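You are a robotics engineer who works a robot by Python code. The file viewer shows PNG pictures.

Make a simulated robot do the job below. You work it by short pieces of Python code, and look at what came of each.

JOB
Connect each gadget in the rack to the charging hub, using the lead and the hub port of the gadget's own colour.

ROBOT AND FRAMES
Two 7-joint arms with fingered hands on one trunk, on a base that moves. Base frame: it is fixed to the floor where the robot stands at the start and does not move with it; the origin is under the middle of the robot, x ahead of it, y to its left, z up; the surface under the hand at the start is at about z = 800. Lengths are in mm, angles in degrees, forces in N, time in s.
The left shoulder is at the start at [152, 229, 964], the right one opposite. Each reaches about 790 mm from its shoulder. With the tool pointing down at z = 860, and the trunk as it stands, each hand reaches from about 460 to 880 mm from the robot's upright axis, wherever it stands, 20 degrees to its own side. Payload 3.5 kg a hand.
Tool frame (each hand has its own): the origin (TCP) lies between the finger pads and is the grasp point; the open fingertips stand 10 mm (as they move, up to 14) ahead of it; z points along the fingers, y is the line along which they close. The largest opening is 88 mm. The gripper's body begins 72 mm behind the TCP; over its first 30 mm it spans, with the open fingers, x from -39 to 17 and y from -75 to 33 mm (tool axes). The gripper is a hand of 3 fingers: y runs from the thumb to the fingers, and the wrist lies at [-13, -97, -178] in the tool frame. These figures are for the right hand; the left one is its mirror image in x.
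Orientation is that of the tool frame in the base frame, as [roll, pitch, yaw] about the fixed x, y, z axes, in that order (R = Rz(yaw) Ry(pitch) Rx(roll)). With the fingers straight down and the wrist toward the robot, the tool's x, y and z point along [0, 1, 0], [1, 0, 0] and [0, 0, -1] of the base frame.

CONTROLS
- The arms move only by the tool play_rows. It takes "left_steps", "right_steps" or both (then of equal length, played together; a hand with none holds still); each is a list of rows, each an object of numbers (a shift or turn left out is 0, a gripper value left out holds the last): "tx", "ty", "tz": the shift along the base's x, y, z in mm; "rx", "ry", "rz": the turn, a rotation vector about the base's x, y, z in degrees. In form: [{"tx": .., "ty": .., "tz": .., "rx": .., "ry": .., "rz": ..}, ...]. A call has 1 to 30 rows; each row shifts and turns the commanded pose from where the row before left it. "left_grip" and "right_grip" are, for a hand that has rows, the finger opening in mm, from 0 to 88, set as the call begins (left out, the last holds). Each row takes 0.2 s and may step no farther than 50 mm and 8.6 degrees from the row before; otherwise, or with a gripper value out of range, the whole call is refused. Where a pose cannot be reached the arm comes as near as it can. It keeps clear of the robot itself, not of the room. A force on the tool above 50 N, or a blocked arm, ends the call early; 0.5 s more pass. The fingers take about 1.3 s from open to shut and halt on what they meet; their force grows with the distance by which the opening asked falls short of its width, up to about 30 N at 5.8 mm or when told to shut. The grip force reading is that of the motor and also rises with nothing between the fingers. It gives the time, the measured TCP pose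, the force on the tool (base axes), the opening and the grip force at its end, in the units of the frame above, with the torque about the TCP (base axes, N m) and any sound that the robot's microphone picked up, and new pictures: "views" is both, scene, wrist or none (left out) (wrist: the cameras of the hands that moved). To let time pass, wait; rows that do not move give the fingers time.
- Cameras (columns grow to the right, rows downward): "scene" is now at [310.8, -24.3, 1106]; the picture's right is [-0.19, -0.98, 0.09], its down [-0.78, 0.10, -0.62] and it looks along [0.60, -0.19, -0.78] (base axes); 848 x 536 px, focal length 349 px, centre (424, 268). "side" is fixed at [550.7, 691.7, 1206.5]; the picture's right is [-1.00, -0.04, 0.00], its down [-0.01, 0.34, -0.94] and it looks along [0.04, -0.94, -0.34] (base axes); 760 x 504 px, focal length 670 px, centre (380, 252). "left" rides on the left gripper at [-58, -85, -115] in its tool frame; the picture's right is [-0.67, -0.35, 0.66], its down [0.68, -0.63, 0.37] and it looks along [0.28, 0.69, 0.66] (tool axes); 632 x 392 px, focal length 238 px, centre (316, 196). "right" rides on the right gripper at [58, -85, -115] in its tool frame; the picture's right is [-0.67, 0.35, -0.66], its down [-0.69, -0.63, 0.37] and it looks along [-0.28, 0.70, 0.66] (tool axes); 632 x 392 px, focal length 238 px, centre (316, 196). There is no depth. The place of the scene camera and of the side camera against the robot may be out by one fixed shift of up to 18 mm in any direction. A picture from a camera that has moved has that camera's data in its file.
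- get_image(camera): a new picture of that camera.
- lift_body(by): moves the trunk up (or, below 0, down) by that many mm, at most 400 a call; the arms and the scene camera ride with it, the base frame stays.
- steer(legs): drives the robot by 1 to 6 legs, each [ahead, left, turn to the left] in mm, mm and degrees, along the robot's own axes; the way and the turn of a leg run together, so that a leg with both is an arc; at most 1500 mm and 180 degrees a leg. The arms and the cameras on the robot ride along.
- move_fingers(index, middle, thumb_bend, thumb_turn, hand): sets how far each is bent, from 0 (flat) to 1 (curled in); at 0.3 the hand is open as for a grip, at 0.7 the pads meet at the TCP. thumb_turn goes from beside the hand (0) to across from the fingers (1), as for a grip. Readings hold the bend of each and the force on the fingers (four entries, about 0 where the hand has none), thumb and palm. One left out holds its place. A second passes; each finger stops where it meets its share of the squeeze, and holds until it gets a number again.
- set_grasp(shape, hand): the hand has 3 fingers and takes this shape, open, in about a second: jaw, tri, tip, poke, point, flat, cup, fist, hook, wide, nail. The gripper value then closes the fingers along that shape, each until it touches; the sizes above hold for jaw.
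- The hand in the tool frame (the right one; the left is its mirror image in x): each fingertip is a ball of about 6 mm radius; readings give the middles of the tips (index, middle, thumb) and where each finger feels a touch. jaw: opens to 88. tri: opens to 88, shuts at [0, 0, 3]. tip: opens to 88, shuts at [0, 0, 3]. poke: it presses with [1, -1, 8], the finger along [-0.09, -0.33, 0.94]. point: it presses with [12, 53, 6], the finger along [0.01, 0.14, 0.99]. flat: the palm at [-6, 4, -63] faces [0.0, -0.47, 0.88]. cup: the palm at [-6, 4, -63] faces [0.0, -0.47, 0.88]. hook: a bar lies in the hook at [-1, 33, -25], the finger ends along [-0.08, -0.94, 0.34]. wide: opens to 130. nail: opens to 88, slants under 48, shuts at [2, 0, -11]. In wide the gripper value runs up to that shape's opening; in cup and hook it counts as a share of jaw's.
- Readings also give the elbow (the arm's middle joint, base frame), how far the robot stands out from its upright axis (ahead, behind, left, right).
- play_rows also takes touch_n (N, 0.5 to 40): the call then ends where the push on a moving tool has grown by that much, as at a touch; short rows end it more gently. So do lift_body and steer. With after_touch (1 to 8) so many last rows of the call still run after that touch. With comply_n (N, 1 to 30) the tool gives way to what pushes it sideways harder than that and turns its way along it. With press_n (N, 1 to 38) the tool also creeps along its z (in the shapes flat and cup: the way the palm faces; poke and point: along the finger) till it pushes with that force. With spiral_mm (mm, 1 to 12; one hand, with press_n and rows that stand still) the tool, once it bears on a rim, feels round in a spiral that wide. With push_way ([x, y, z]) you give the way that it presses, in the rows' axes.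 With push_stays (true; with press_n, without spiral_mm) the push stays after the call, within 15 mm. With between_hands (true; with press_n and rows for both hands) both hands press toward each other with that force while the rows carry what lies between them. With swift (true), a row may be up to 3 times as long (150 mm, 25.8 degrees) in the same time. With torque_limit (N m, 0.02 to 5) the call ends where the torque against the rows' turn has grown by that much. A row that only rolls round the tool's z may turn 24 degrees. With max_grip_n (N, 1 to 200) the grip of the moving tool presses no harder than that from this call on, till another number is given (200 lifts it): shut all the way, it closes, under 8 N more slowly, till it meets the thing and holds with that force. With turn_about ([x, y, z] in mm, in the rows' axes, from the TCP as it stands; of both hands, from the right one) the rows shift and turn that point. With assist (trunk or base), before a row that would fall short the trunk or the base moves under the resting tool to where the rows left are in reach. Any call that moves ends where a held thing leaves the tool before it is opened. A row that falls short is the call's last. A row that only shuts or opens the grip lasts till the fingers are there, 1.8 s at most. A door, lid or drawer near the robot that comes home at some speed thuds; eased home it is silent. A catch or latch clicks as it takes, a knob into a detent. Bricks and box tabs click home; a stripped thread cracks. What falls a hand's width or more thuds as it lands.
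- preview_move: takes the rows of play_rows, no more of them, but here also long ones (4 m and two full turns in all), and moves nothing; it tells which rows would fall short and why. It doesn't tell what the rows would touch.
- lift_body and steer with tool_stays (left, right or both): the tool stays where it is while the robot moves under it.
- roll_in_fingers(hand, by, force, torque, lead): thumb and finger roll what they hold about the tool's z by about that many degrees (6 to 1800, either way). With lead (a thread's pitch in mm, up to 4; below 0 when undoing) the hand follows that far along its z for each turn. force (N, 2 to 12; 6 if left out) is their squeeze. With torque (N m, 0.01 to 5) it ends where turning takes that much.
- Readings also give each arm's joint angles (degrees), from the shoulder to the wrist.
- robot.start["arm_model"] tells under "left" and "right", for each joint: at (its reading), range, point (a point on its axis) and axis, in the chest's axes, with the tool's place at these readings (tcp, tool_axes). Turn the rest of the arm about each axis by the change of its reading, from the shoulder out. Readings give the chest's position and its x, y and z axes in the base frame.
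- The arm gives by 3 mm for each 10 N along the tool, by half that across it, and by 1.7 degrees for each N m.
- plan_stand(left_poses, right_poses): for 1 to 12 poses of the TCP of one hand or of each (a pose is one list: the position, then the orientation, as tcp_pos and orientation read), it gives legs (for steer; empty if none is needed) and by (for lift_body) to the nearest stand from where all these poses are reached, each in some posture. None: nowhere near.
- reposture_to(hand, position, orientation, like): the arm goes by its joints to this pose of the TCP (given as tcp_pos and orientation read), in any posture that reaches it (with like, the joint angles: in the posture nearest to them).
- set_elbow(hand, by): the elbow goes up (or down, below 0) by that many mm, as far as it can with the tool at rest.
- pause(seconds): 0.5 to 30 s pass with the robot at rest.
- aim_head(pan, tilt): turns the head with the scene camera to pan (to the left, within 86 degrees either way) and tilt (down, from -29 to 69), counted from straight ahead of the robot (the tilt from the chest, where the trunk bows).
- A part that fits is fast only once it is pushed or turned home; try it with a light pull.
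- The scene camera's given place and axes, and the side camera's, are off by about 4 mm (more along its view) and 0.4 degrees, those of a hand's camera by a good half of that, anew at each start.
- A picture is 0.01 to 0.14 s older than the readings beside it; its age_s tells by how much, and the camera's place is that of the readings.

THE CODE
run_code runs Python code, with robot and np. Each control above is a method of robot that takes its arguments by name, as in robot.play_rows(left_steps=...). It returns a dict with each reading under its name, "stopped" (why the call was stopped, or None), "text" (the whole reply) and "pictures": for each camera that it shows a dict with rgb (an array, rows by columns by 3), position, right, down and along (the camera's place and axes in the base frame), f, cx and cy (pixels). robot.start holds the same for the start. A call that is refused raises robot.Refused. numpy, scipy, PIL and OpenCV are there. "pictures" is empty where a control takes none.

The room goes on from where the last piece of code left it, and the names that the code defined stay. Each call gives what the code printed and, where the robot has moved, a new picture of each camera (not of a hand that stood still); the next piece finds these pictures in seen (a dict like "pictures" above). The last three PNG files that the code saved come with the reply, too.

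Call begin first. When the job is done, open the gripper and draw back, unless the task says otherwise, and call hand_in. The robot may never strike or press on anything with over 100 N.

Request:
begin()

```text
The code runs in /workdir/runs/start0.
time_s: 0.0
left_tcp_pos: [484.9, 45.7, 1133.8]
left_orientation: [-179.9, 0.0, 90.0]
left_ft_force: [0.8, -0.6, 0.8]
left_wrist_torque: [0.0, 0.03, 0.01]
left_width: 87.4
left_grasp_force: 0.0
left_shape: jaw
left_bend: [0.3, 0.3, 0.3, 0.97]
left_finger forces: [0.0, 0.1, 0.0, 0.0, 0.1, 0.0]
left_fingertips: [[-5.3, 49.0, 1.8], [8.8, 50.2, 2.7], [-0.6, -50.4, 0.2]]
left_joint angles: [163.5, 55.5, -78.2, 90.8, 149.0, -127.0, 116.4]
left_elbow: [326.8, 314.6, 1194.2]
right_tcp_pos: [397.7, -392.7, 1060.6]
right_orientation: [-180.0, -0.1, 89.9]
right_ft_force: [-0.1, -0.3, 0.8]
right_wrist_torque: [-0.02, 0.02, 0.01]
right_width: 87.6
right_grasp_force: 0.1
right_shape: jaw
right_bend: [0.3, 0.3, 0.3, 0.97]
right_finger forces: [0.0, 0.0, 0.1, 0.1, 0.0, 0.0]
right_fingertips: [[4.6, 48.6, 1.7], [-8.9, 50.1, 2.7], [0.6, -50.1, 0.9]]
right_joint angles: [83.6, 147.1, -28.6, 112.9, 158.7, -89.2, 40.3]
right_elbow: [41.9, -448.7, 1116.7]
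trunk travel left (down, up): [-50.0, 405.0]
robot x, y, heading: [4.5, 0.1, -0.2]
stands out: [549.0, 247.0, 377.0, 524.0]
chest position: [99.0, -2.3, 947.1]
chest axes: [[0.9084, 0.0004, -0.4181], [0.0, 1.0, 0.001], [0.4181, -0.001, 0.9084]]
head pan, tilt: [-12.3, 27.1]
at 0 s; pictures: scene, right, left, side
```

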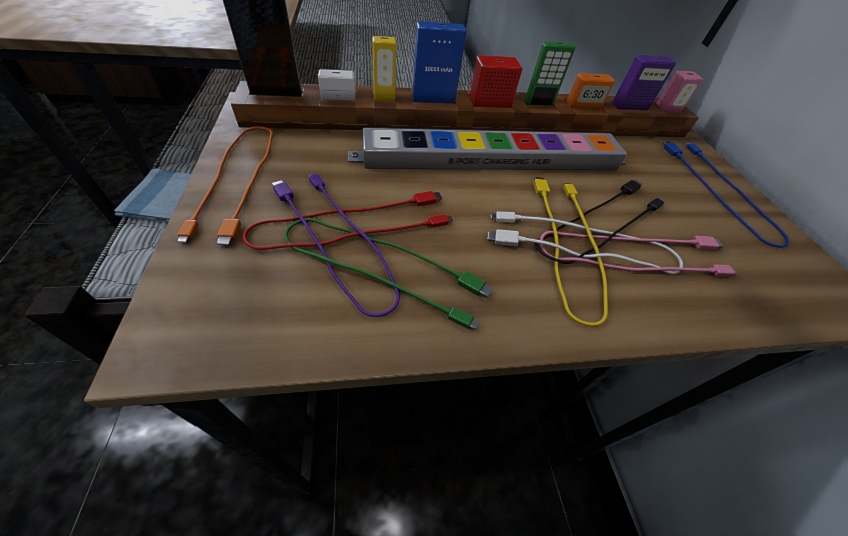

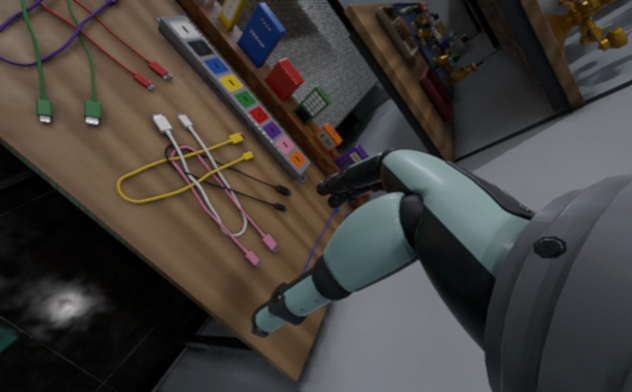

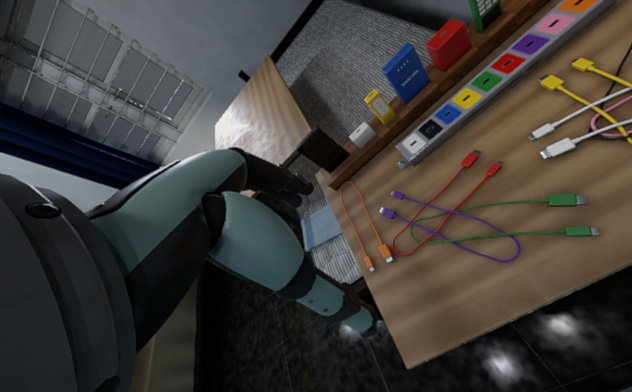

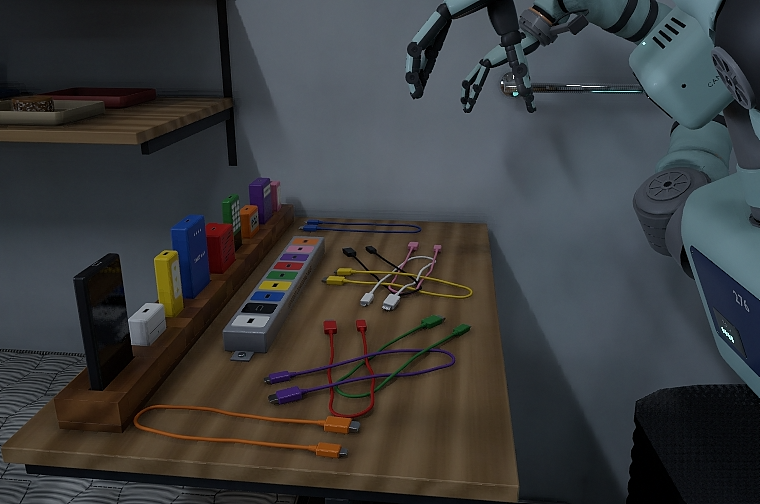

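```python
import numpy as np, cv2, os
from PIL import Image
print(os.getcwd())
print(robot.start.keys())
P=robot.start['pictures']
for k,v in P.items():
    print(k,{a:b for a,b in v.items() if a!='rgb'})
def crop(pic,x0,y0,x1,y1,s,name):
    im=Image.fromarray(np.asarray(pic['rgb']).astype(np.uint8)).crop((x0,y0,x1,y1))
    im=im.resize((int((x1-x0)*s),int((y1-y0)*s)),Image.LANCZOS)
    im.save(name)
crop(P['scene'],200,0,720,200,3,'a.png')
crop(P['scene'],160,110,520,340,4,'b.png')
crop(P['scene'],470,110,830,340,4,'c.png')
print(robot.start['arm_model'])
print(robot.start['text'])
```

```text
/workdir/runs/start0
dict_keys(['stopped', 'text', 'time_s', 'left_tcp_pos', 'left_orientation', 'left_ft_force', 'left_wrist_torque', 'left_width', 'left_grasp_force', 'left_shape', 'left_bend', 'left_finger forces', 'left_fingertips', 'left_joint angles', 'left_elbow', 'right_tcp_pos', 'right_orientation', 'right_ft_force', 'right_wrist_torque', 'right_width', 'right_grasp_force', 'right_shape', 'right_bend', 'right_finger forces', 'right_fingertips', 'right_joint angles', 'right_elbow', 'trunk travel left (down, up)', 'robot x, y, heading', 'stands out', 'chest position', 'chest axes', 'head pan, tilt', 'pictures', 'arm_model'])
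scene {'position': array([ 310.8,  -24.3, 1106. ]), 'right': array([-0.1935, -0.9772,  0.088 ]), 'down': array([-0.7769,  0.0978, -0.622 ]), 'along': array([ 0.5992, -0.1887, -0.778 ]), 'f': 349.4, 'cx': 424.0, 'cy': 268.0, 'age_s': 0.048}
right {'position': array([ 312.7, -334.2, 1175.8]), 'right': array([ 0.3502, -0.6714,  0.6532]), 'down': array([-0.629 , -0.6853, -0.3672]), 'along': array([ 0.6941, -0.2823, -0.6622]), 'f': 238.5, 'cx': 316.0, 'cy': 196.0, 'age_s': 0.033}
left {'position': array([ 400.5,  -14.4, 1249.7]), 'right': array([-0.3494, -0.6696, -0.6554]), 'down': array([-0.6302,  0.6856, -0.3645]), 'along': array([ 0.6934,  0.2857, -0.6615]), 'f': 238.5, 'cx': 316.0, 'cy': 196.0, 'age_s': 0.046}
side {'position': array([ 550.7,  691.7, 1206.5]), 'right': array([-0.9993, -0.0384,  0.    ]), 'down': array([-0.0129,  0.3353, -0.942 ]), 'along': array([ 0.0361, -0.9413, -0.3355]), 'f': 670.5, 'cx': 380.0, 'cy': 252.0, 'age_s': 0.05}
{'left': {'at': [163.52, 55.53, -78.18, 90.83, 149.0, -126.99, 116.4], 'range': [[-66.0, 170.0], [-23.0, 147.0], [-147.0, 147.0], [2.0, 144.0], [-164.0, 164.0], [-164.0, 164.0], [-172.0, 172.0]], 'point': [[36.1, 174.0, -0.1], [41.6, 229.9, 37.1], [61.4, 263.4, 118.6], [106.8, 315.0, 320.0], [110.5, 240.5, 380.3], [104.8, 60.2, 452.7], [153.3, 60.2, 426.7]], 'axis': [[0.0007, -0.9556, -0.2946], [-0.96, -0.0832, 0.2673], [-0.2191, -0.3712, -0.9023], [0.9753, -0.1081, -0.1924], [0.0293, 0.9276, -0.3726], [-0.8068, 0.3846, -0.4484], [-0.8818, 0.0006, 0.4717]], 'slides': [False, False, False, False, False, False, False], 'tcp': [267.4, 47.4, 332.1], 'tool_axes': [[0.0001, 1.0, -0.0012], [0.9074, 0.0004, 0.4203], [0.4203, -0.0011, -0.9074]]}, 'right': {'at': [83.64, 147.12, -28.62, 112.9, 158.69, -89.22, 40.28], 'range': [[-66.0, 170.0],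 [-23.0, 147.0], [-147.0, 147.0], [2.0, 144.0], [-164.0, 164.0], [-164.0, 164.0], [-172.0, 172.0]], 'point': [[35.9, -172.0, 0.2], [55.6, -234.2, 17.2], [-2.1, -298.4, 43.7], [-123.7, -449.6, 131.0], [-74.1, -447.8, 213.1], [56.4, -402.4, 349.9], [104.9, -402.5, 324.0]], 'axis': [[-0.0016, -0.9551, 0.2964], [-0.1072, -0.2946, -0.9496], [-0.6394, -0.711, 0.2927], [-0.617, 0.7016, 0.3564], [0.6714, 0.2332, 0.7035], [0.7044, -0.6613, 0.2579], [0.8819, -0.0007, -0.4714]], 'slides': [False, False, False, False, False, False, False], 'tcp': [219.1, -389.9, 229.3], 'tool_axes': [[0.0009, 1.0, 0.0001], [0.9072, -0.0009, 0.4207], [0.4207, -0.0003, -0.9072]]}}
time_s: 0.0
left_tcp_pos: [484.9, 45.7, 1133.8]
left_orientation: [-179.9, 0.0, 90.0]
left_ft_force: [0.8, -0.6, 0.8]
left_wrist_torque: [0.0, 0.03, 0.01]
left_width: 87.4
left_grasp_force: 0.0
left_shape: jaw
left_bend: [0.3, 0.3, 0.3, 0.97]
left_finger forces: [0.0, 0.1, 0.0, 0.0, 0.1, 0.0]
left_fingertips: [[-5.3, 49.0, 1.8], [8.8, 50.2, 2.7], [-0.6, -50.4, 0.2]]
left_joint angles: [163.5, 55.5, -78.2, 90.8, 149.0, -127.0, 116.4]
left_elbow: [326.8, 314.6, 1194.2]
right_tcp_pos: [397.7, -392.7, 1060.6]
right_orientation: [-180.0, -0.1, 89.9]
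right_ft_force: [-0.1, -0.3, 0.8]
right_wrist_torque: [-0.02, 0.02, 0.01]
right_width: 87.6
right_grasp_force: 0.1
right_shape: jaw
right_bend: [0.3, 0.3, 0.3, 0.97]
right_finger forces: [0.0, 0.0, 0.1, 0.1, 0.0, 0.0]
right_fingertips: [[4.6, 48.6, 1.7], [-8.9, 50.1, 2.7], [0.6, -50.1, 0.9]]
right_joint angles: [83.6, 147.1, -28.6, 112.9, 158.7, -89.2, 40.3]
right_elbow: [41.9, -448.7, 1116.7]
trunk travel left (down, up): [-50.0, 405.0]
robot x, y, heading: [4.5, 0.1, -0.2]
stands out: [549.0, 247.0, 377.0, 524.0]
chest position: [99.0, -2.3, 947.1]
chest axes: [[0.9084, 0.0004, -0.4181], [0.0, 1.0, 0.001], [0.4181, -0.001, 0.9084]]
head pan, tilt: [-12.3, 27.1]
at 0 s; pictures: a.png, b.png, c.png
```

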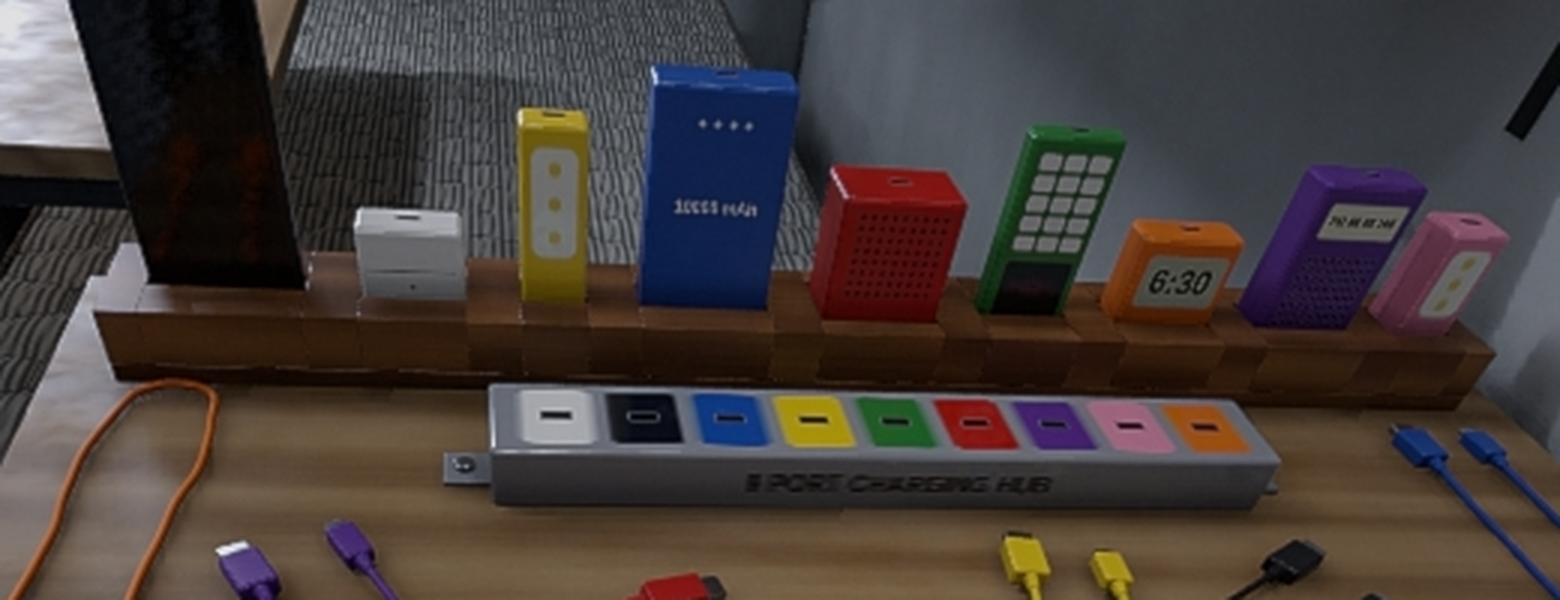

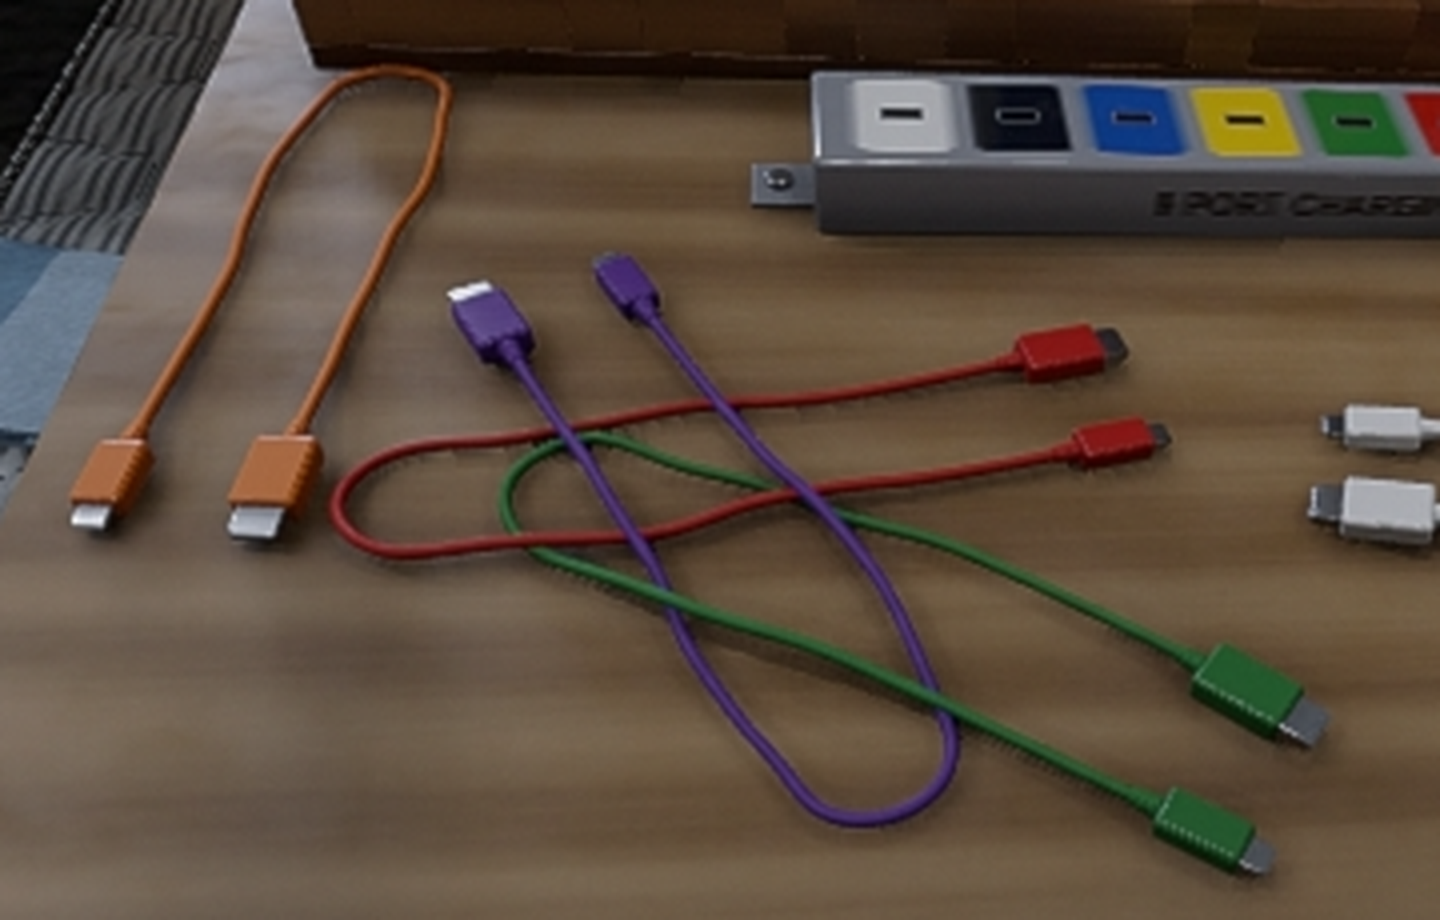

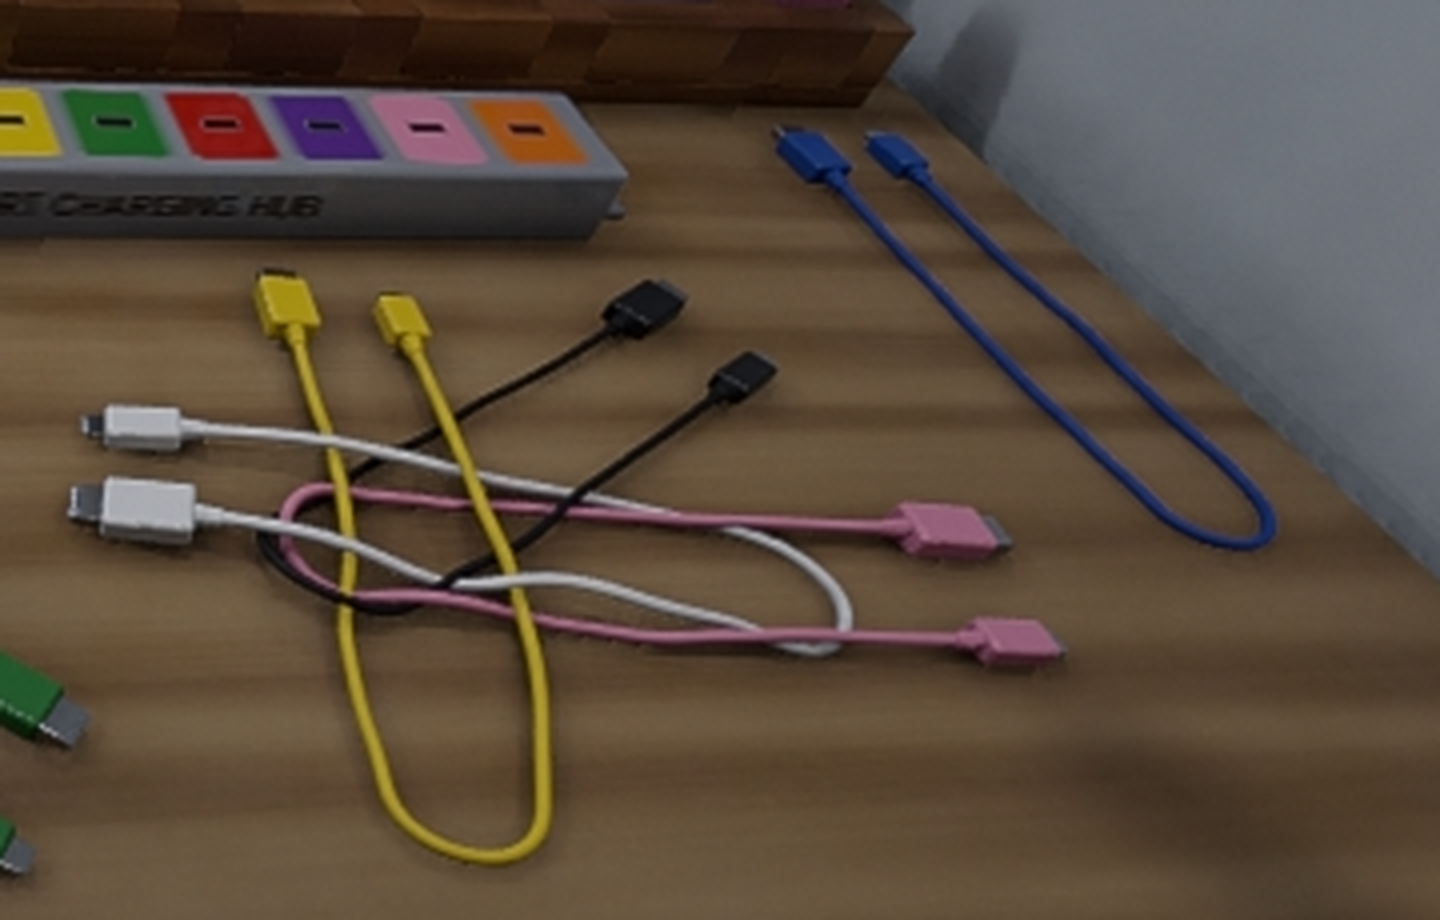

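```python
import time, pickle
from scipy.spatial.transform import Rotation as Rot
np.set_printoptions(precision=1,suppress=True,linewidth=160)
def ray(pic,u,v):
    d=np.array(pic['along'])+np.array(pic['right'])*(u-pic['cx'])/pic['f']+np.array(pic['down'])*(v-pic['cy'])/pic['f']
    return np.array(pic['position'],float),d/np.linalg.norm(d)
def onz(pic,u,v,z):
    o,d=ray(pic,u,v); return o+d*(z-o[2])/d[2]
def proj(pic,p):
    q=np.asarray(p,float)-np.array(pic['position'])
    w=q@np.array(pic['along'])
    return np.stack([pic['cx']+pic['f']*(q@np.array(pic['right']))/w,pic['cy']+pic['f']*(q@np.array(pic['down']))/w],-1)
def tri(obs):
    A=np.zeros((3,3));b=np.zeros(3)
    for pic,u,v in obs:
        o,d=ray(pic,u,v);M=np.eye(3)-np.outer(d,d);A+=M;b+=M@o
    p=np.linalg.solve(A,b)
    return p,[np.round(proj(pic,p)-[u,v],1) for pic,u,v in obs]
S,L,R_,D=P['scene'],P['left'],P['right'],P['side']
print('white port',tri([(S,385.3,138.3),(L,414,143),(R_,184,29),(D,252,321)]))
print('orange port',tri([(S,601.5,142.3),(R_,297,159),(D,306,242)]))
print('greenA',tri([(S,472,282),(L,563,200),(R_,92,109),(D,430,321)]))
for n,(u,v) in dict(oC=(188,228),oA=(229,227),puA=(282,189),puC=(316,181),rA=(425,198),rC=(438,220),gA=(472,282),gC=(461,317),wC=(505,217),wA=(507,237),yA=(541,185),yC=(570,190),kA=(631,187),kC=(656,204),piA=(705,242),piC=(723,270),bA=(673,148),bC=(694,148)).items():
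    print(n,onz(S,u,v,805))
for u,v in [(84,402),(848,340),(222,110),(690,135)]: print(onz(S,u,v,800))
def ortho(pic,z,x0,x1,y0,y1,s=2):
    xs=np.arange(x1,x0,-1/s);ys=np.arange(y1,y0,-1/s)
    Y,X=np.meshgrid(ys,xs)
    uv=proj(pic,np.stack([X,Y,np.full_like(X,z)],-1)).astype(np.float32)-0.5
    return cv2.remap(np.asarray(pic['rgb']).astype(np.uint8),uv[...,0],uv[...,1],cv2.INTER_CUBIC)
Image.fromarray(ortho(S,803,350,850,-650,300,1.6)).save('a.png')
crop(D,40,160,520,480,3,'b.png')
```

```text
white port (array([740.3, -80.4, 835.4]), [array([0.6, 4.9]), array([-2.3,  0.3]), array([ 3.4, -1.3]), array([ 3.1, -0.1])])
orange port (array([ 718.3, -400. ,  834.3]), [array([-2. ,  3.3]), array([ 2.3, -1.4]), array([ 1.3, -0.2])])
greenA (array([ 509.1, -142.9,  809.6]), [array([0.4, 3.6]), array([-3.5, -1.2]), array([ 4.5, -1.2]), array([3.8, 0.1])])
oC [632.5 156.5 805. ]
oA [629.5 113.5 805. ]
puA [692.5  59.  805. ]
puC [705.4  16.9 805. ]
rA [ 658.4 -121.6  805. ]
rC [ 615.8 -129.7  805. ]
gA [ 516.9 -145.7  805. ]
gC [ 476.  -122.2  805. ]
wC [ 612.2 -218.2  805. ]
wA [ 577.6 -208.5  805. ]
yA [ 671.  -294.4  805. ]
yC [ 656.5 -333.5  805. ]
kA [ 654.7 -433.3  805. ]
kC [ 615.5 -449.5  805. ]
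piA [ 539.1 -471.5  805. ]
piC [ 493.7 -460.9  805. ]
bA [ 747.7 -575.5  805. ]
bC [ 745.3 -617.   805. ]
[446.7 197.7 800. ]
[ 389.  -542.8  800. ]
[904.5 161.2 800. ]
[ 793.2 -650.1  800. ]
at 0 s; pictures: a.png, b.png
```

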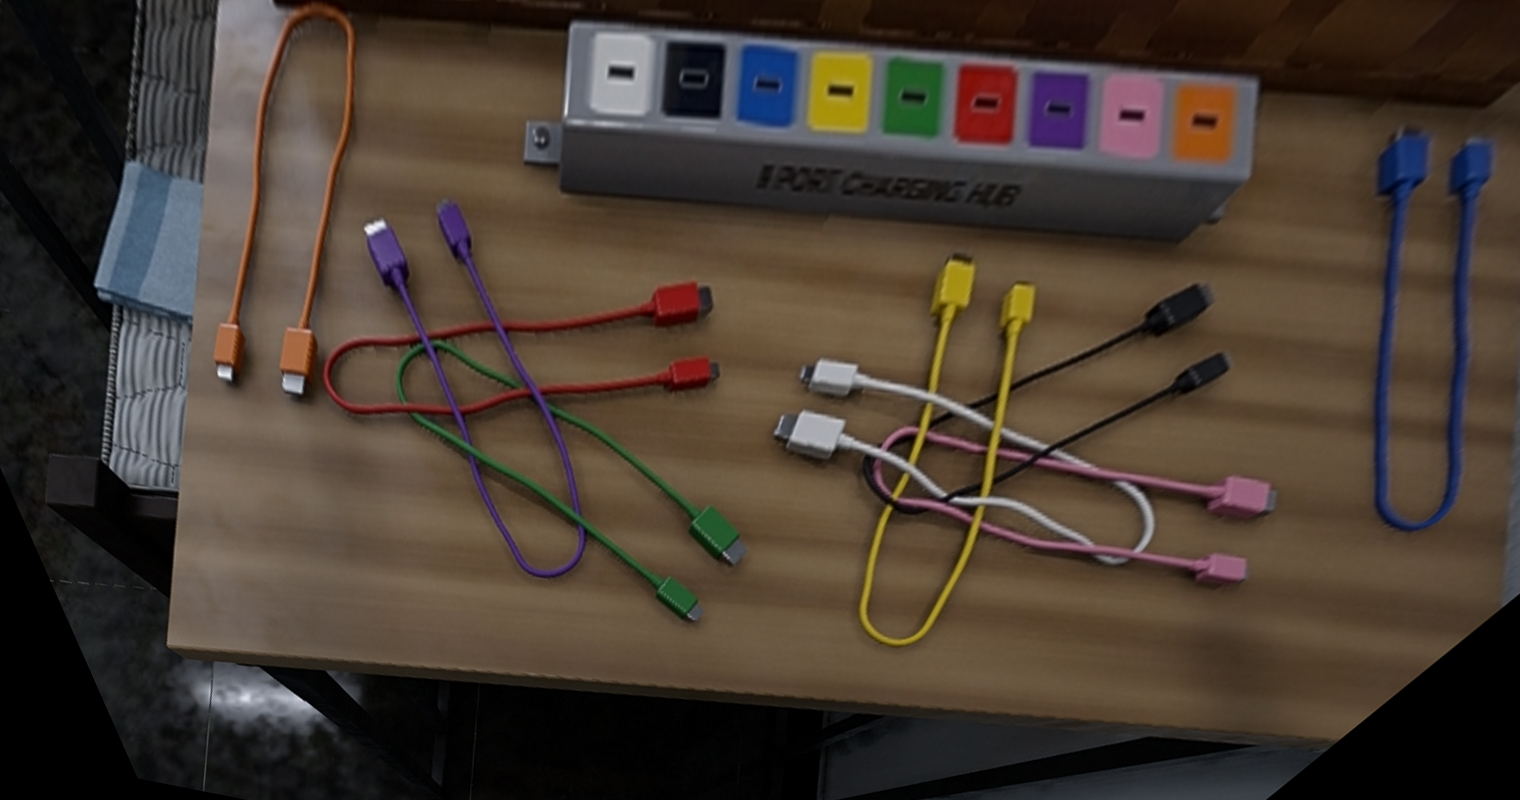

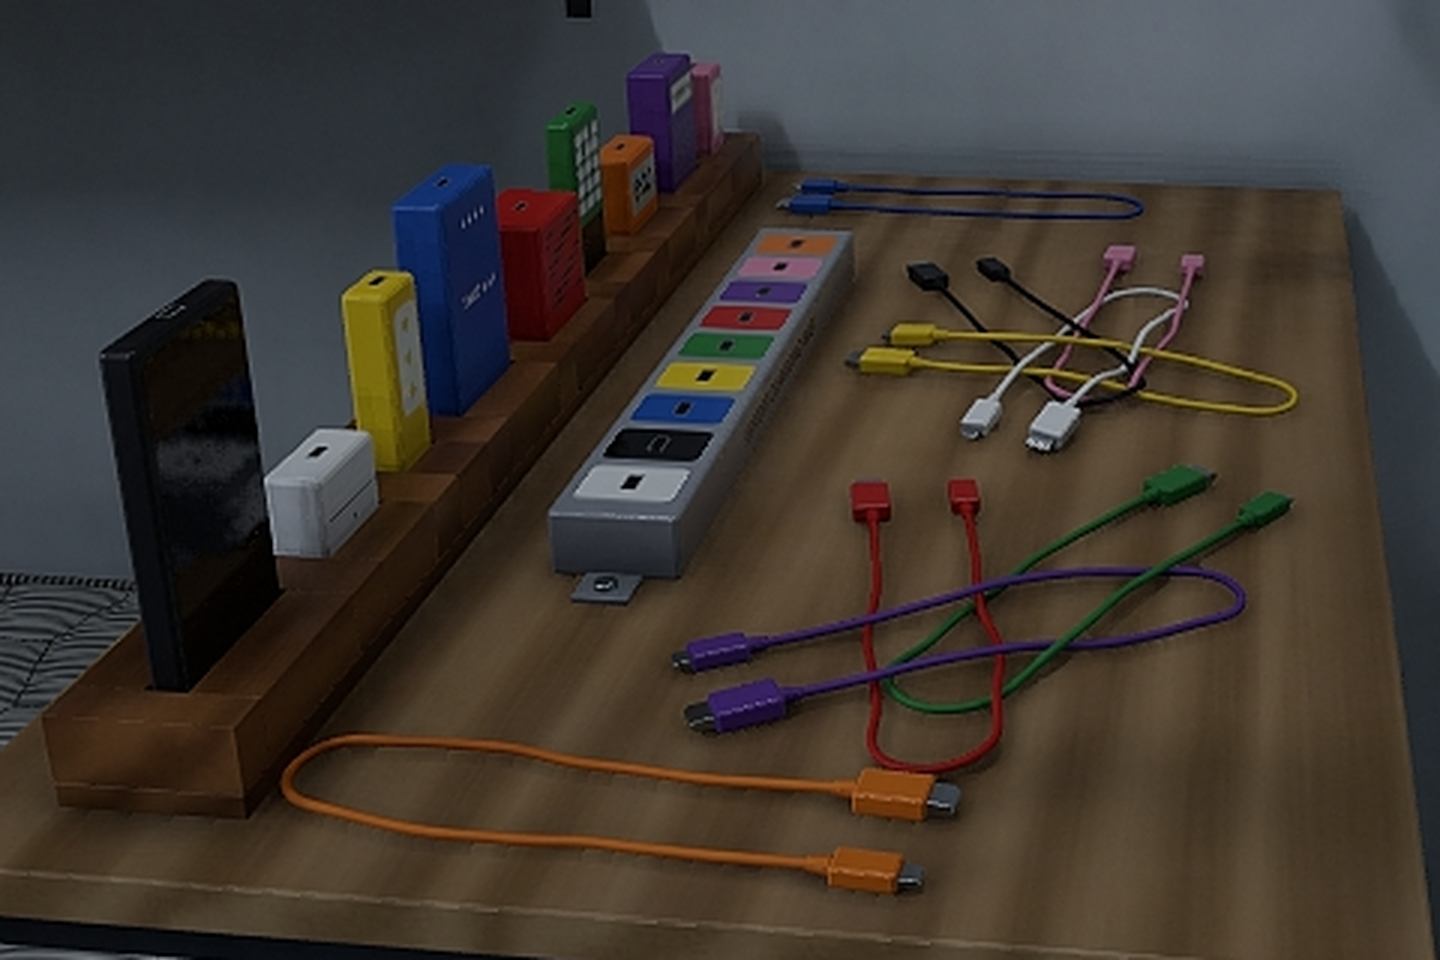

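```python
def show(r,h='left',keys=('tcp_pos','orientation','ft_force','wrist_torque','width','grasp_force','bend','finger forces','fingertips','joint angles','elbow')):
    print('t',r['time_s'],'stopped',r['stopped'])
    for k in keys:
        if h+'_'+k in r: print('  ',k,r[h+'_'+k])
Z=[{'tx':0}]
for sh in ['tip','nail','tri']:
    r=robot.set_grasp(shape=sh,hand='left')
    print(sh,r['left_fingertips'],r['left_bend'])
    for g in [50,30,20,10]:
        r=robot.play_rows(left_steps=Z*4,left_grip=g)
        print('  ',g,r['left_width'],r['left_fingertips'],r['left_bend'])
    if sh in('tip','nail','tri'):
        r=robot.play_rows(left_steps=Z*4,left_grip=20)
        p=robot.get_image(camera='side')
        pic=p['pictures']['side'] if 'pictures' in p else p
        crop(pic,340,0,620,180,4,sh+'.png')
print(r['text'])
print(p.keys())
```

```text
tip [[-1.1, 48.9, 1.7], [7.6, -2.5, -34.8], [-0.6, -50.4, 0.2]] [0.3, 0.9, 0.33, 0.97]
   50 48.2 [[0.6, 31.1, 3.0], [8.6, -3.1, -38.6], [-0.1, -31.0, 2.9]] [0.47, 0.93, 0.48, 1.0]
   30 30.0 [[-1.1, 21.1, 3.8], [8.1, -3.0, -40.4], [0.7, -21.0, 2.3]] [0.56, 0.93, 0.56, 1.0]
   20 17.8 [[-0.6, 15.3, 2.9], [6.8, -2.7, -39.8], [-0.3, -14.6, 2.6]] [0.62, 0.93, 0.61, 1.0]
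   10 8.6 [[-0.7, 11.4, 5.0], [6.3, -3.2, -39.0], [0.7, -11.5, 1.3]] [0.65, 0.93, 0.66, 1.0]
nail [[0.3, 49.2, 2.6], [6.3, -3.2, -39.0], [0.7, -50.1, 0.7]] [0.32, 0.93, 0.34, 0.98]
   50 49.6 [[0.2, 30.2, -10.8], [8.0, -2.6, -40.6], [-0.5, -31.2, -10.1]] [0.54, 0.93, 0.38, 1.0]
   30 30.1 [[-1.0, 21.2, -11.6], [8.0, -4.1, -38.7], [-1.5, -21.0, -11.3]] [0.66, 0.93, 0.49, 1.0]
   20 20.5 [[-2.8, 15.8, -11.1], [8.0, -4.1, -38.7], [-2.4, -17.0, -11.9]] [0.71, 0.93, 0.5, 1.0]
   10 10.2 [[-1.5, 11.0, -11.0], [6.9, -2.8, -38.7], [-1.5, -11.5, -11.7]] [0.73, 0.93, 0.5, 1.0]
tri [[-5.6, 48.1, 2.4], [8.6, 47.3, 4.5], [-0.6, -49.2, 0.6]] [0.31, 0.33, 0.34, 0.98]
   50 50.7 [[-6.3, 31.0, 3.5], [8.2, 30.9, 3.1], [1.4, -31.2, 3.5]] [0.47, 0.47, 0.47, 1.0]
   30 30.8 [[-6.8, 19.9, 4.5], [8.2, 20.5, 3.6], [-0.1, -21.7, 2.7]] [0.56, 0.57, 0.55, 1.0]
   20 18.7 [[-7.2, 14.9, 3.7], [8.2, 16.3, 3.6], [-0.2, -16.9, 2.8]] [0.61, 0.6, 0.61, 1.0]
   10 9.1 [[-7.9, 10.9, 2.8], [7.5, 10.7, 2.9], [0.0, -10.5, 3.5]] [0.65, 0.65, 0.67, 1.0]
time_s: 25.8
left_tcp_pos: [483.7, 45.6, 1134.9]
left_orientation: [-179.9, 0.0, 90.0]
left_ft_force: [-0.1, 0.0, 0.3]
left_mean force: [-0.24, 0.23, 0.15]
left_wrist_torque: [0.0, 0.0, 0.0]
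left_width: 18.9
left_grasp_force: 0.0
left_shape: tri
left_bend: [0.61, 0.61, 0.62, 1.0]
left_finger forces: [0.0, 0.0, 0.1, 0.1, 0.0, 0.0]
left_fingertips: [[-8.4, 15.6, 3.7], [8.2, 16.5, 2.7], [0.7, -16.1, 3.0]]
left_joint angles: [163.8, 55.6, -78.3, 90.7, 149.4, -127.2, 116.4]
left_elbow: [327.8, 313.2, 1197.1]
right_tcp_pos: [398.2, -392.5, 1060.8]
right_orientation: [-180.0, -0.2, 89.9]
right_ft_force: [-0.6, 0.1, 0.3]
right_mean force: [-0.17, -0.02, 0.11]
right_wrist_torque: [0.01, 0.0, -0.03]
right_width: 87.6
right_grasp_force: 0.2
right_shape: jaw
right_bend: [0.3, 0.3, 0.3, 0.97]
right_finger forces: [0.0, 0.0, 0.0, 0.0, 0.0, 0.0]
right_fingertips: [[4.6, 48.6, 1.7], [-8.9, 50.1, 2.7], [0.6, -50.1, 0.9]]
right_joint angles: [83.5, 147.0, -28.5, 112.8, 158.8, -89.3, 40.3]
right_elbow: [43.0, -452.3, 1118.5]
left joints allow a turn about the tool's z of: [80.0, -20.0]
trunk travel left (down, up): [-50.0, 405.0]
robot x, y, heading: [4.5, 0.1, -0.2]
stands out: [532.0, 247.0, 377.0, 524.0]
chest position: [99.0, -2.3, 947.1]
chest axes: [[0.9084, 0.0004, -0.4181], [0.0, 1.0, 0.001], [0.4181, -0.001, 0.9084]]
head pan, tilt: [-12.3, 27.1]
dict_keys(['stopped', 'text', 'taken', 'pictures'])
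at 26 s; pictures: scene, left, side, tip.png, nail.png, tri.png
```

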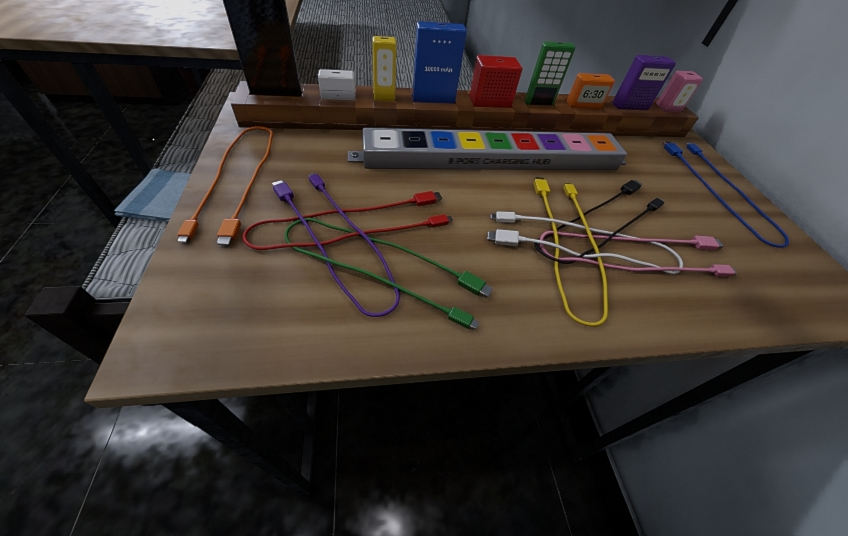

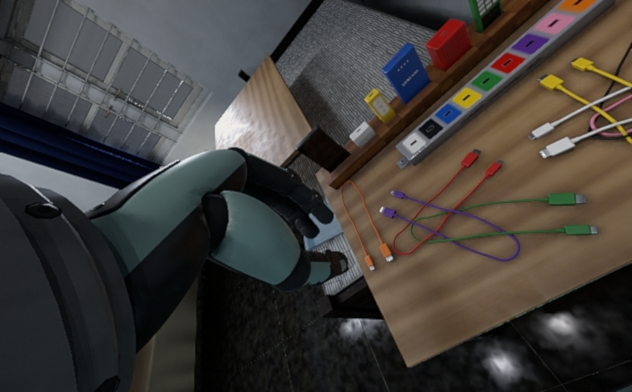

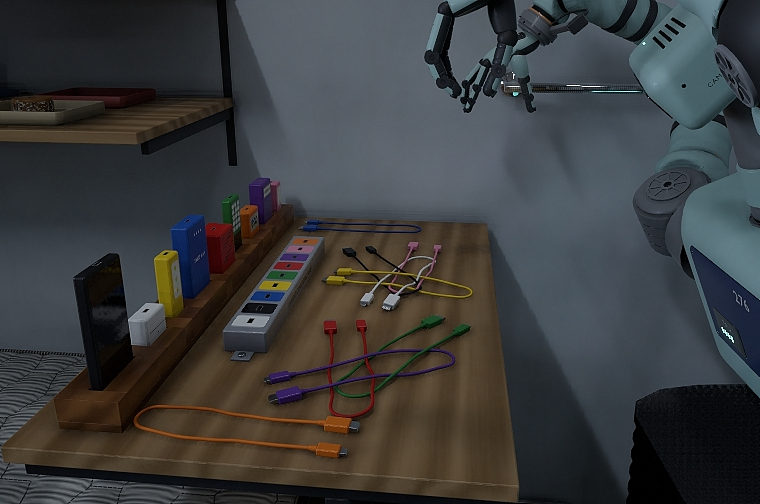

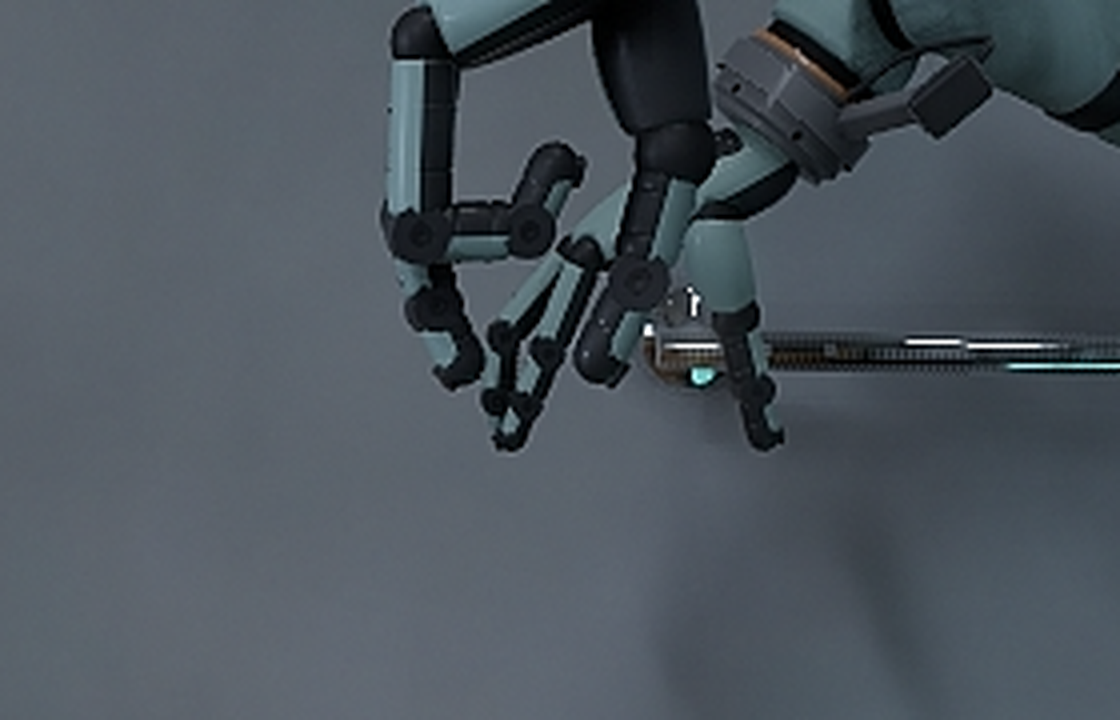

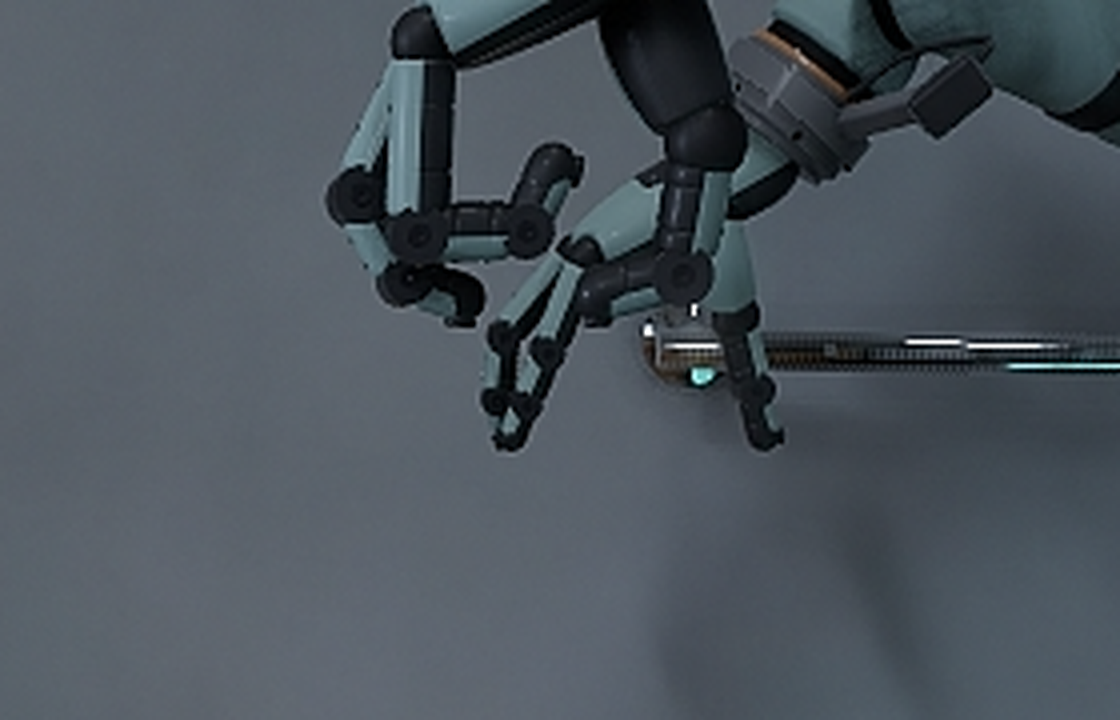

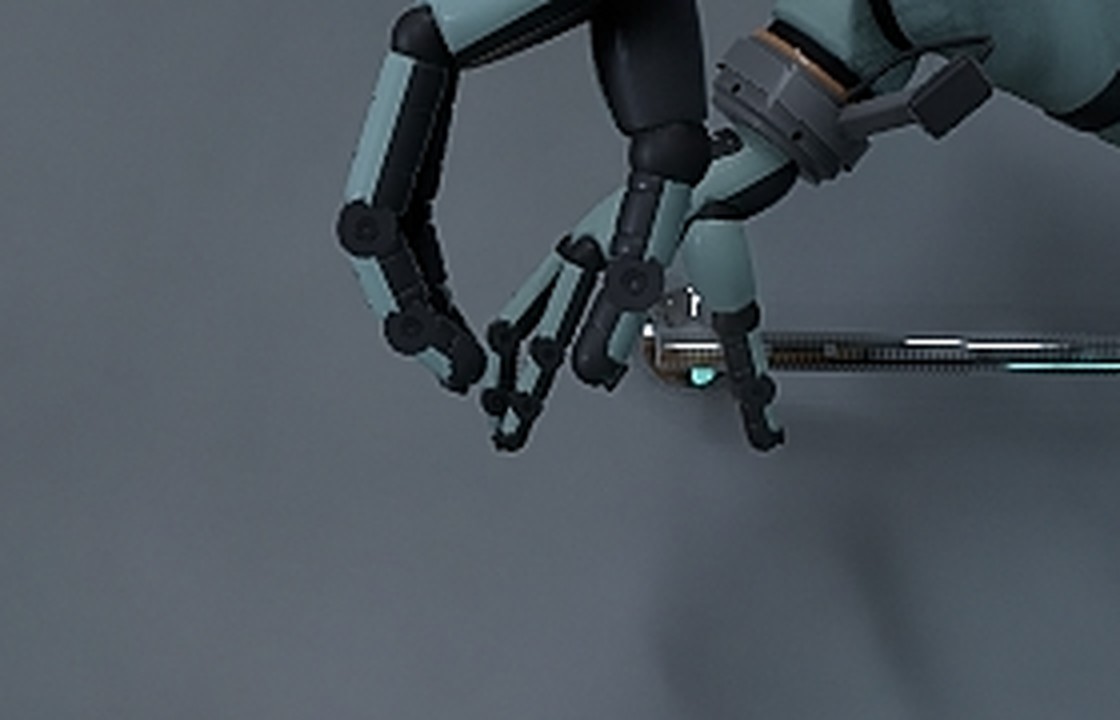

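```python
from scipy.optimize import least_squares
AM=robot.start['arm_model']
def rod(a,t):
    K=np.array([[0,-a[2],a[1]],[a[2],0,-a[0]],[-a[1],a[0],0]])
    return np.eye(3)+np.sin(t)*K+(1-np.cos(t))*K@K
_M={h:dict(at=np.array(AM[h]['at']),pt=np.array(AM[h]['point']),ax=np.array(AM[h]['axis'])/np.linalg.norm(AM[h]['axis'],axis=1)[:,None],rg=np.array(AM[h]['range']),tcp=np.array(AM[h]['tcp']),T=np.array(AM[h]['tool_axes']).T) for h in AM}
def fk(h,q,chest,jac=False):
    m=_M[h];Rc=chest[1];R=Rc.copy();t=np.array(chest[0],float);pts=[];axs=[]
    for i in range(7):
        pts.append(R@m['pt'][i]+t);axs.append(R@m['ax'][i])
        Ri=rod(m['ax'][i],np.radians(q[i]-m['at'][i]))
        t=t+R@(m['pt'][i]-Ri@m['pt'][i]);R=R@Ri
    p=R@m['tcp']+t;Rt=R@m['T']
    if jac:
        axs=np.array(axs);J=np.vstack([np.cross(axs,p-np.array(pts)).T,axs.T*200])
        return p,Rt,np.array(pts),J
    return p,Rt,np.array(pts)
def chest_of(r): return (np.array(r['chest position']),np.array(r['chest axes']).T)
def eul2R(o): return Rot.from_euler('xyz',o,degrees=True).as_matrix()
def R2eul(R): return Rot.from_matrix(R).as_euler('xyz',degrees=True)
def ik(h,p,R,chest,q0,it=80,margin=3):
    m=_M[h];q=np.array(q0,float);lo=m['rg'][:,0]+margin;hi=m['rg'][:,1]-margin
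    q=np.clip(q,lo,hi)
    for k in range(it):
        pp,RR,pts,J=fk(h,q,chest,True)
        e=np.r_[p-pp,Rot.from_matrix(R@RR.T).as_rotvec()*200]
        n=np.linalg.norm(e)
        if n<0.3: break
        es=e*min(1,120/n)
        W=np.ones(7)
        for _ in range(2):
            Jw=J*W
            dq=np.degrees(Jw.T@np.linalg.solve(Jw@Jw.T+100*np.eye(6),es))
            bad=((q+dq<lo)&(q<=lo+1e-6))|((q+dq>hi)&(q>=hi-1e-6))
            if not bad.any(): break
            W[bad]=0
        q=np.clip(q+dq,lo,hi)
    return q,n,pts
rng=np.random.default_rng(0)
def ik_all(h,p,R,chest,n=25):
    m=_M[h];out=[]
    for i in range(n):
        q,e,pts=ik(h,p,R,chest,rng.uniform(m['rg'][:,0],m['rg'][:,1]))
        if e<0.5: out.append((np.min(np.minimum(q-m['rg'][:,0],m['rg'][:,1]-q)),q,pts))
    out.sort(key=lambda x:-x[0]);return out
ch=chest_of(r)
for h in ('left','right'):
    p,R,pts=fk(h,r[h+'_joint angles'],ch);print(h,p,R2eul(R),r[h+'_tcp_pos'],r[h+'_elbow']);print(pts);print((pts-p)@R)
def toolR(h,d,u,a):
    d=np.array(d,float);u=np.array(u,float);a=np.radians(a)
    z=np.sin(a)*d-np.cos(a)*u;x=(np.cos(a)*d+np.sin(a)*u)*(1 if h=='right' else -1)
    return np.column_stack([x,np.cross(z,x),z])
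def hd(t): return np.array([np.cos(np.radians(t)),np.sin(np.radians(t)),0])
UP=np.array([0,0,1.])
t0=time.time()
for h,y in (('right',-230),('left',230)):
    for th in range(-180,180,30):
        s=ik_all(h,np.array([600,y,808.]),toolR(h,hd(th),UP,45),ch,15)
        print(h,'pick',th,len(s),(round(s[0][0]),s[0][1],s[0][2][3],s[0][2][5]) if s else '')
    for P_ in ([730,y,860],[800,y,900],[800,y,1000]):
        s=ik_all(h,np.array(P_,float),toolR(h,-UP,hd(176),45),ch,15)
        print(h,'ins',P_,len(s),(round(s[0][0]),s[0][1],s[0][2][3],s[0][2][5]) if s else '')
print(time.time()-t0)
```

```text
left [ 479.6   45.6 1138.4] [179.9  -0.   90. ] [483.7, 45.6, 1134.9] [327.8, 313.2, 1197.1]
[[ 131.8  171.7  932.1]
 [ 152.2  227.6  963.7]
 [ 204.   261.1 1029.7]
 [ 328.7  312.7 1194.2]
 [ 357.3  238.3 1247.6]
 [ 382.5   58.1 1316.1]
 [ 415.7   58.2 1272.1]]
[[ 126.3 -348.   206. ]
 [ 182.1 -327.5  174.4]
 [ 215.6 -275.6  108.5]
 [ 267.2 -150.7  -55.9]
 [ 192.8 -122.1 -109.3]
 [  12.6  -96.9 -177.8]
 [  12.7  -63.8 -133.8]]
right [ 394.3 -391.9 1063.4] [179.9  -0.1  90. ] [398.2, -392.5, 1060.8] [43.0, -452.3, 1118.5]
[[ 131.7 -174.3  932.1]
 [ 156.7 -236.5  939.2]
 [ 115.5 -300.8  987.4]
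 [  42.1 -452.3 1117.5]
 [ 121.5 -450.5 1171.4]
 [ 297.2 -405.  1241.1]
 [ 330.4 -405.  1197.2]]
[[ 217.6 -262.6  131.4]
 [ 155.3 -237.6  124.2]
 [  91.1 -278.8   75.8]
 [ -60.  -352.1  -54.7]
 [ -58.1 -272.7 -108.4]
 [ -12.6  -96.9 -177.9]
 [ -12.7  -63.7 -134. ]]
right pick -180 3 (12, array([ 117.5,   43.3, -129.4,   28.3, -113.2, -152.4,   -6.6]), array([ 451.8, -307.2,  972. ]), array([ 734.6, -326.8,  924.9]))
right pick -150 0 
right pick -120 0 
right pick -90 4 (12, array([131.5,  -8.6, 134.7,  50.2, -32.5, 143.7, -54. ]), array([415.2, -74.2, 979.9]), array([696.5, -95.3, 925. ]))
right pick -60 1 (4, array([ 145.6,   27.2, -143.3,   78.8,  -98.2,  120.7,   -8.5]), array([ 424.6, -195.7, 1094.2]), array([616.5, -64.9, 924.8]))
right pick -30 7 (13, array([ 148.2,   39.8, -133.8,  104.1, -121.8,  111.5,   -4.5]), array([ 412.3, -254.5, 1118.4]), array([531.7, -78.8, 924.8]))
right pick 0 4 (10, array([  56.5,  -12.7,    4.7,  122.7,   75.9,  125.1, -144.6]), array([ 298. , -133.4,  691.1]), array([ 465.2, -133.2,  924.8]))
right pick 30 11 (11, array([  50.1,   12.6,    4.1,  132.9,   37.2, -134.5,  126.4]), array([ 304.7, -268.9,  674.6]), array([ 434.9, -213.5,  924.8]))
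right pick 60 9 (11, array([ 140.5,   94.3, -130.4,  130. ,   37.1,  -42.1,  160.7]), array([ 279.2, -490.3, 1055.1]), array([ 448.7, -298.3,  924.8]))
right pick 90 12 (32, array([ 53.8,  88.1, -27.6, 112.3, 105.7, -40.3,  61.2]), array([ 261.4, -520.3,  925.2]), array([ 503. , -364.8,  924.8]))
right pick 120 10 (20, array([ 90.3,  86.2, -70.5,  90.4, -47.2,  58.5, 151.9]), array([ 316.4, -492. ,  968.1]), array([ 583.4, -395.1,  924.8]))
right pick 150 10 (54, array([ 89.6,  66.2, -56.6,  62.9, -73.9, 107. , 117.8]), array([ 385.6, -433.7,  920.9]), array([ 668.1, -381.3,  924.8]))
right ins [730, -230, 860] 10 (55, array([ 87.2,  72.5, -45.7,  88.8, -99.1,  55.1,  96.9]), array([ 362.8, -458.1,  934.9]), array([ 606.7, -318.5,  994.7]))
right ins [800, -230, 900] 6 (55, array([  90.1,   32. ,   11.1,   61.6,   82.2, -103.4,  -58.4]), array([ 442.8, -306. ,  868.3]), array([ 676.7, -318.4, 1034.8]))
right ins [800, -230, 1000] 7 (48, array([120.8,  60.8, -67.3,  50.5, -83.7,  70.2,  74.8]), array([ 413.5, -374.3, 1033.7]), array([ 676.7, -318.5, 1134.7]))
left pick -180 4 (8, array([111. ,  46.1, -99.9,  28. , -87.7, 156.5,  49.5]), array([449. , 318.3, 954.7]), array([734.6, 326.8, 924.8]))
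left pick -150 7 (48, array([111.2,  69.6, -99.3,  62.9, -43.6,  97.4, 107.4]), array([390.8, 421.6, 988.3]), array([668.1, 381.2, 924.8]))
left pick -120 11 (34, array([  57.2,   54.4,   -0.4,   88.4,  130.4, -100.8,   42.2]), array([328.8, 441.4, 799.9]), array([583.5, 395.1, 924.7]))
left pick -90 9 (28, array([  95.8,   98.2,  -80.8,  113.7,  -73.8,   21.8, -144.1]), array([ 266.8,  508.9, 1001.7]), array([503.1, 364.6, 924.7]))
left pick -60 10 (16, array([  44.4,   33.3,   11.7,  128.3,   69.1, -110.6,  106. ]), array([285.7, 377.4, 701.9]), array([448.8, 298.2, 924.8]))
left pick -30 7 (11, array([  51.9,   -1.2,   12. ,  133.1,   23.7, -127. ,  106.8]), array([298.7, 197.6, 672.3]), array([435. , 213.5, 924.8]))
left pick 0 4 (18, array([  56.3,    0.6,   -2.8,  122.9,   70.9,  145.6, -151.2]), array([318.5, 193. , 685.3]), array([465.4, 133.1, 924.8]))
left pick 30 6 (25, array([ 139.6,   46.6, -121.5,  104.7, -139.1,  128.1,  -13.9]), array([ 424. ,  290.7, 1086. ]), array([531.8,  78.7, 924.7]))
left pick 60 1 (3, array([ 145.9,   27.2, -144. ,   79.1,  -97.5,  119.9,   -8.3]), array([ 424.2,  193.1, 1095.2]), array([616.6,  64.9, 924.7]))
left pick 90 9 (4, array([ 133.7,   24.8, -143. ,   50.3, -109.5,  156.9,  -27.5]), array([ 449. ,  194.4, 1031. ]), array([696.8,  95.3, 924.7]))
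left pick 120 0 
left pick 150 0 
left ins [730, 230, 860] 14 (61, array([  79.8,   64.6,  -28.8,   82.9, -103.2,   70.4,   78.3]), array([372.7, 440.9, 894.8]), array([620.3, 334.7, 994.7]))
left ins [800, 230, 900] 9 (53, array([109.1,  62.4, -67.3,  54.8, -72. ,  63.5,  62. ]), array([412.8, 391.9, 985.7]), array([ 690.1,  334.7, 1034.6]))
left ins [800, 230, 1000] 8 (38, array([126.6,  20. ,  81.7,  40. , 115.1, 121.4,  12.8]), array([ 452.7,  217.2, 1024.1]), array([ 690.3,  334.8, 1134.7]))
21.48694658279419
at 26 s; pictures: none, as the robot has not moved
```

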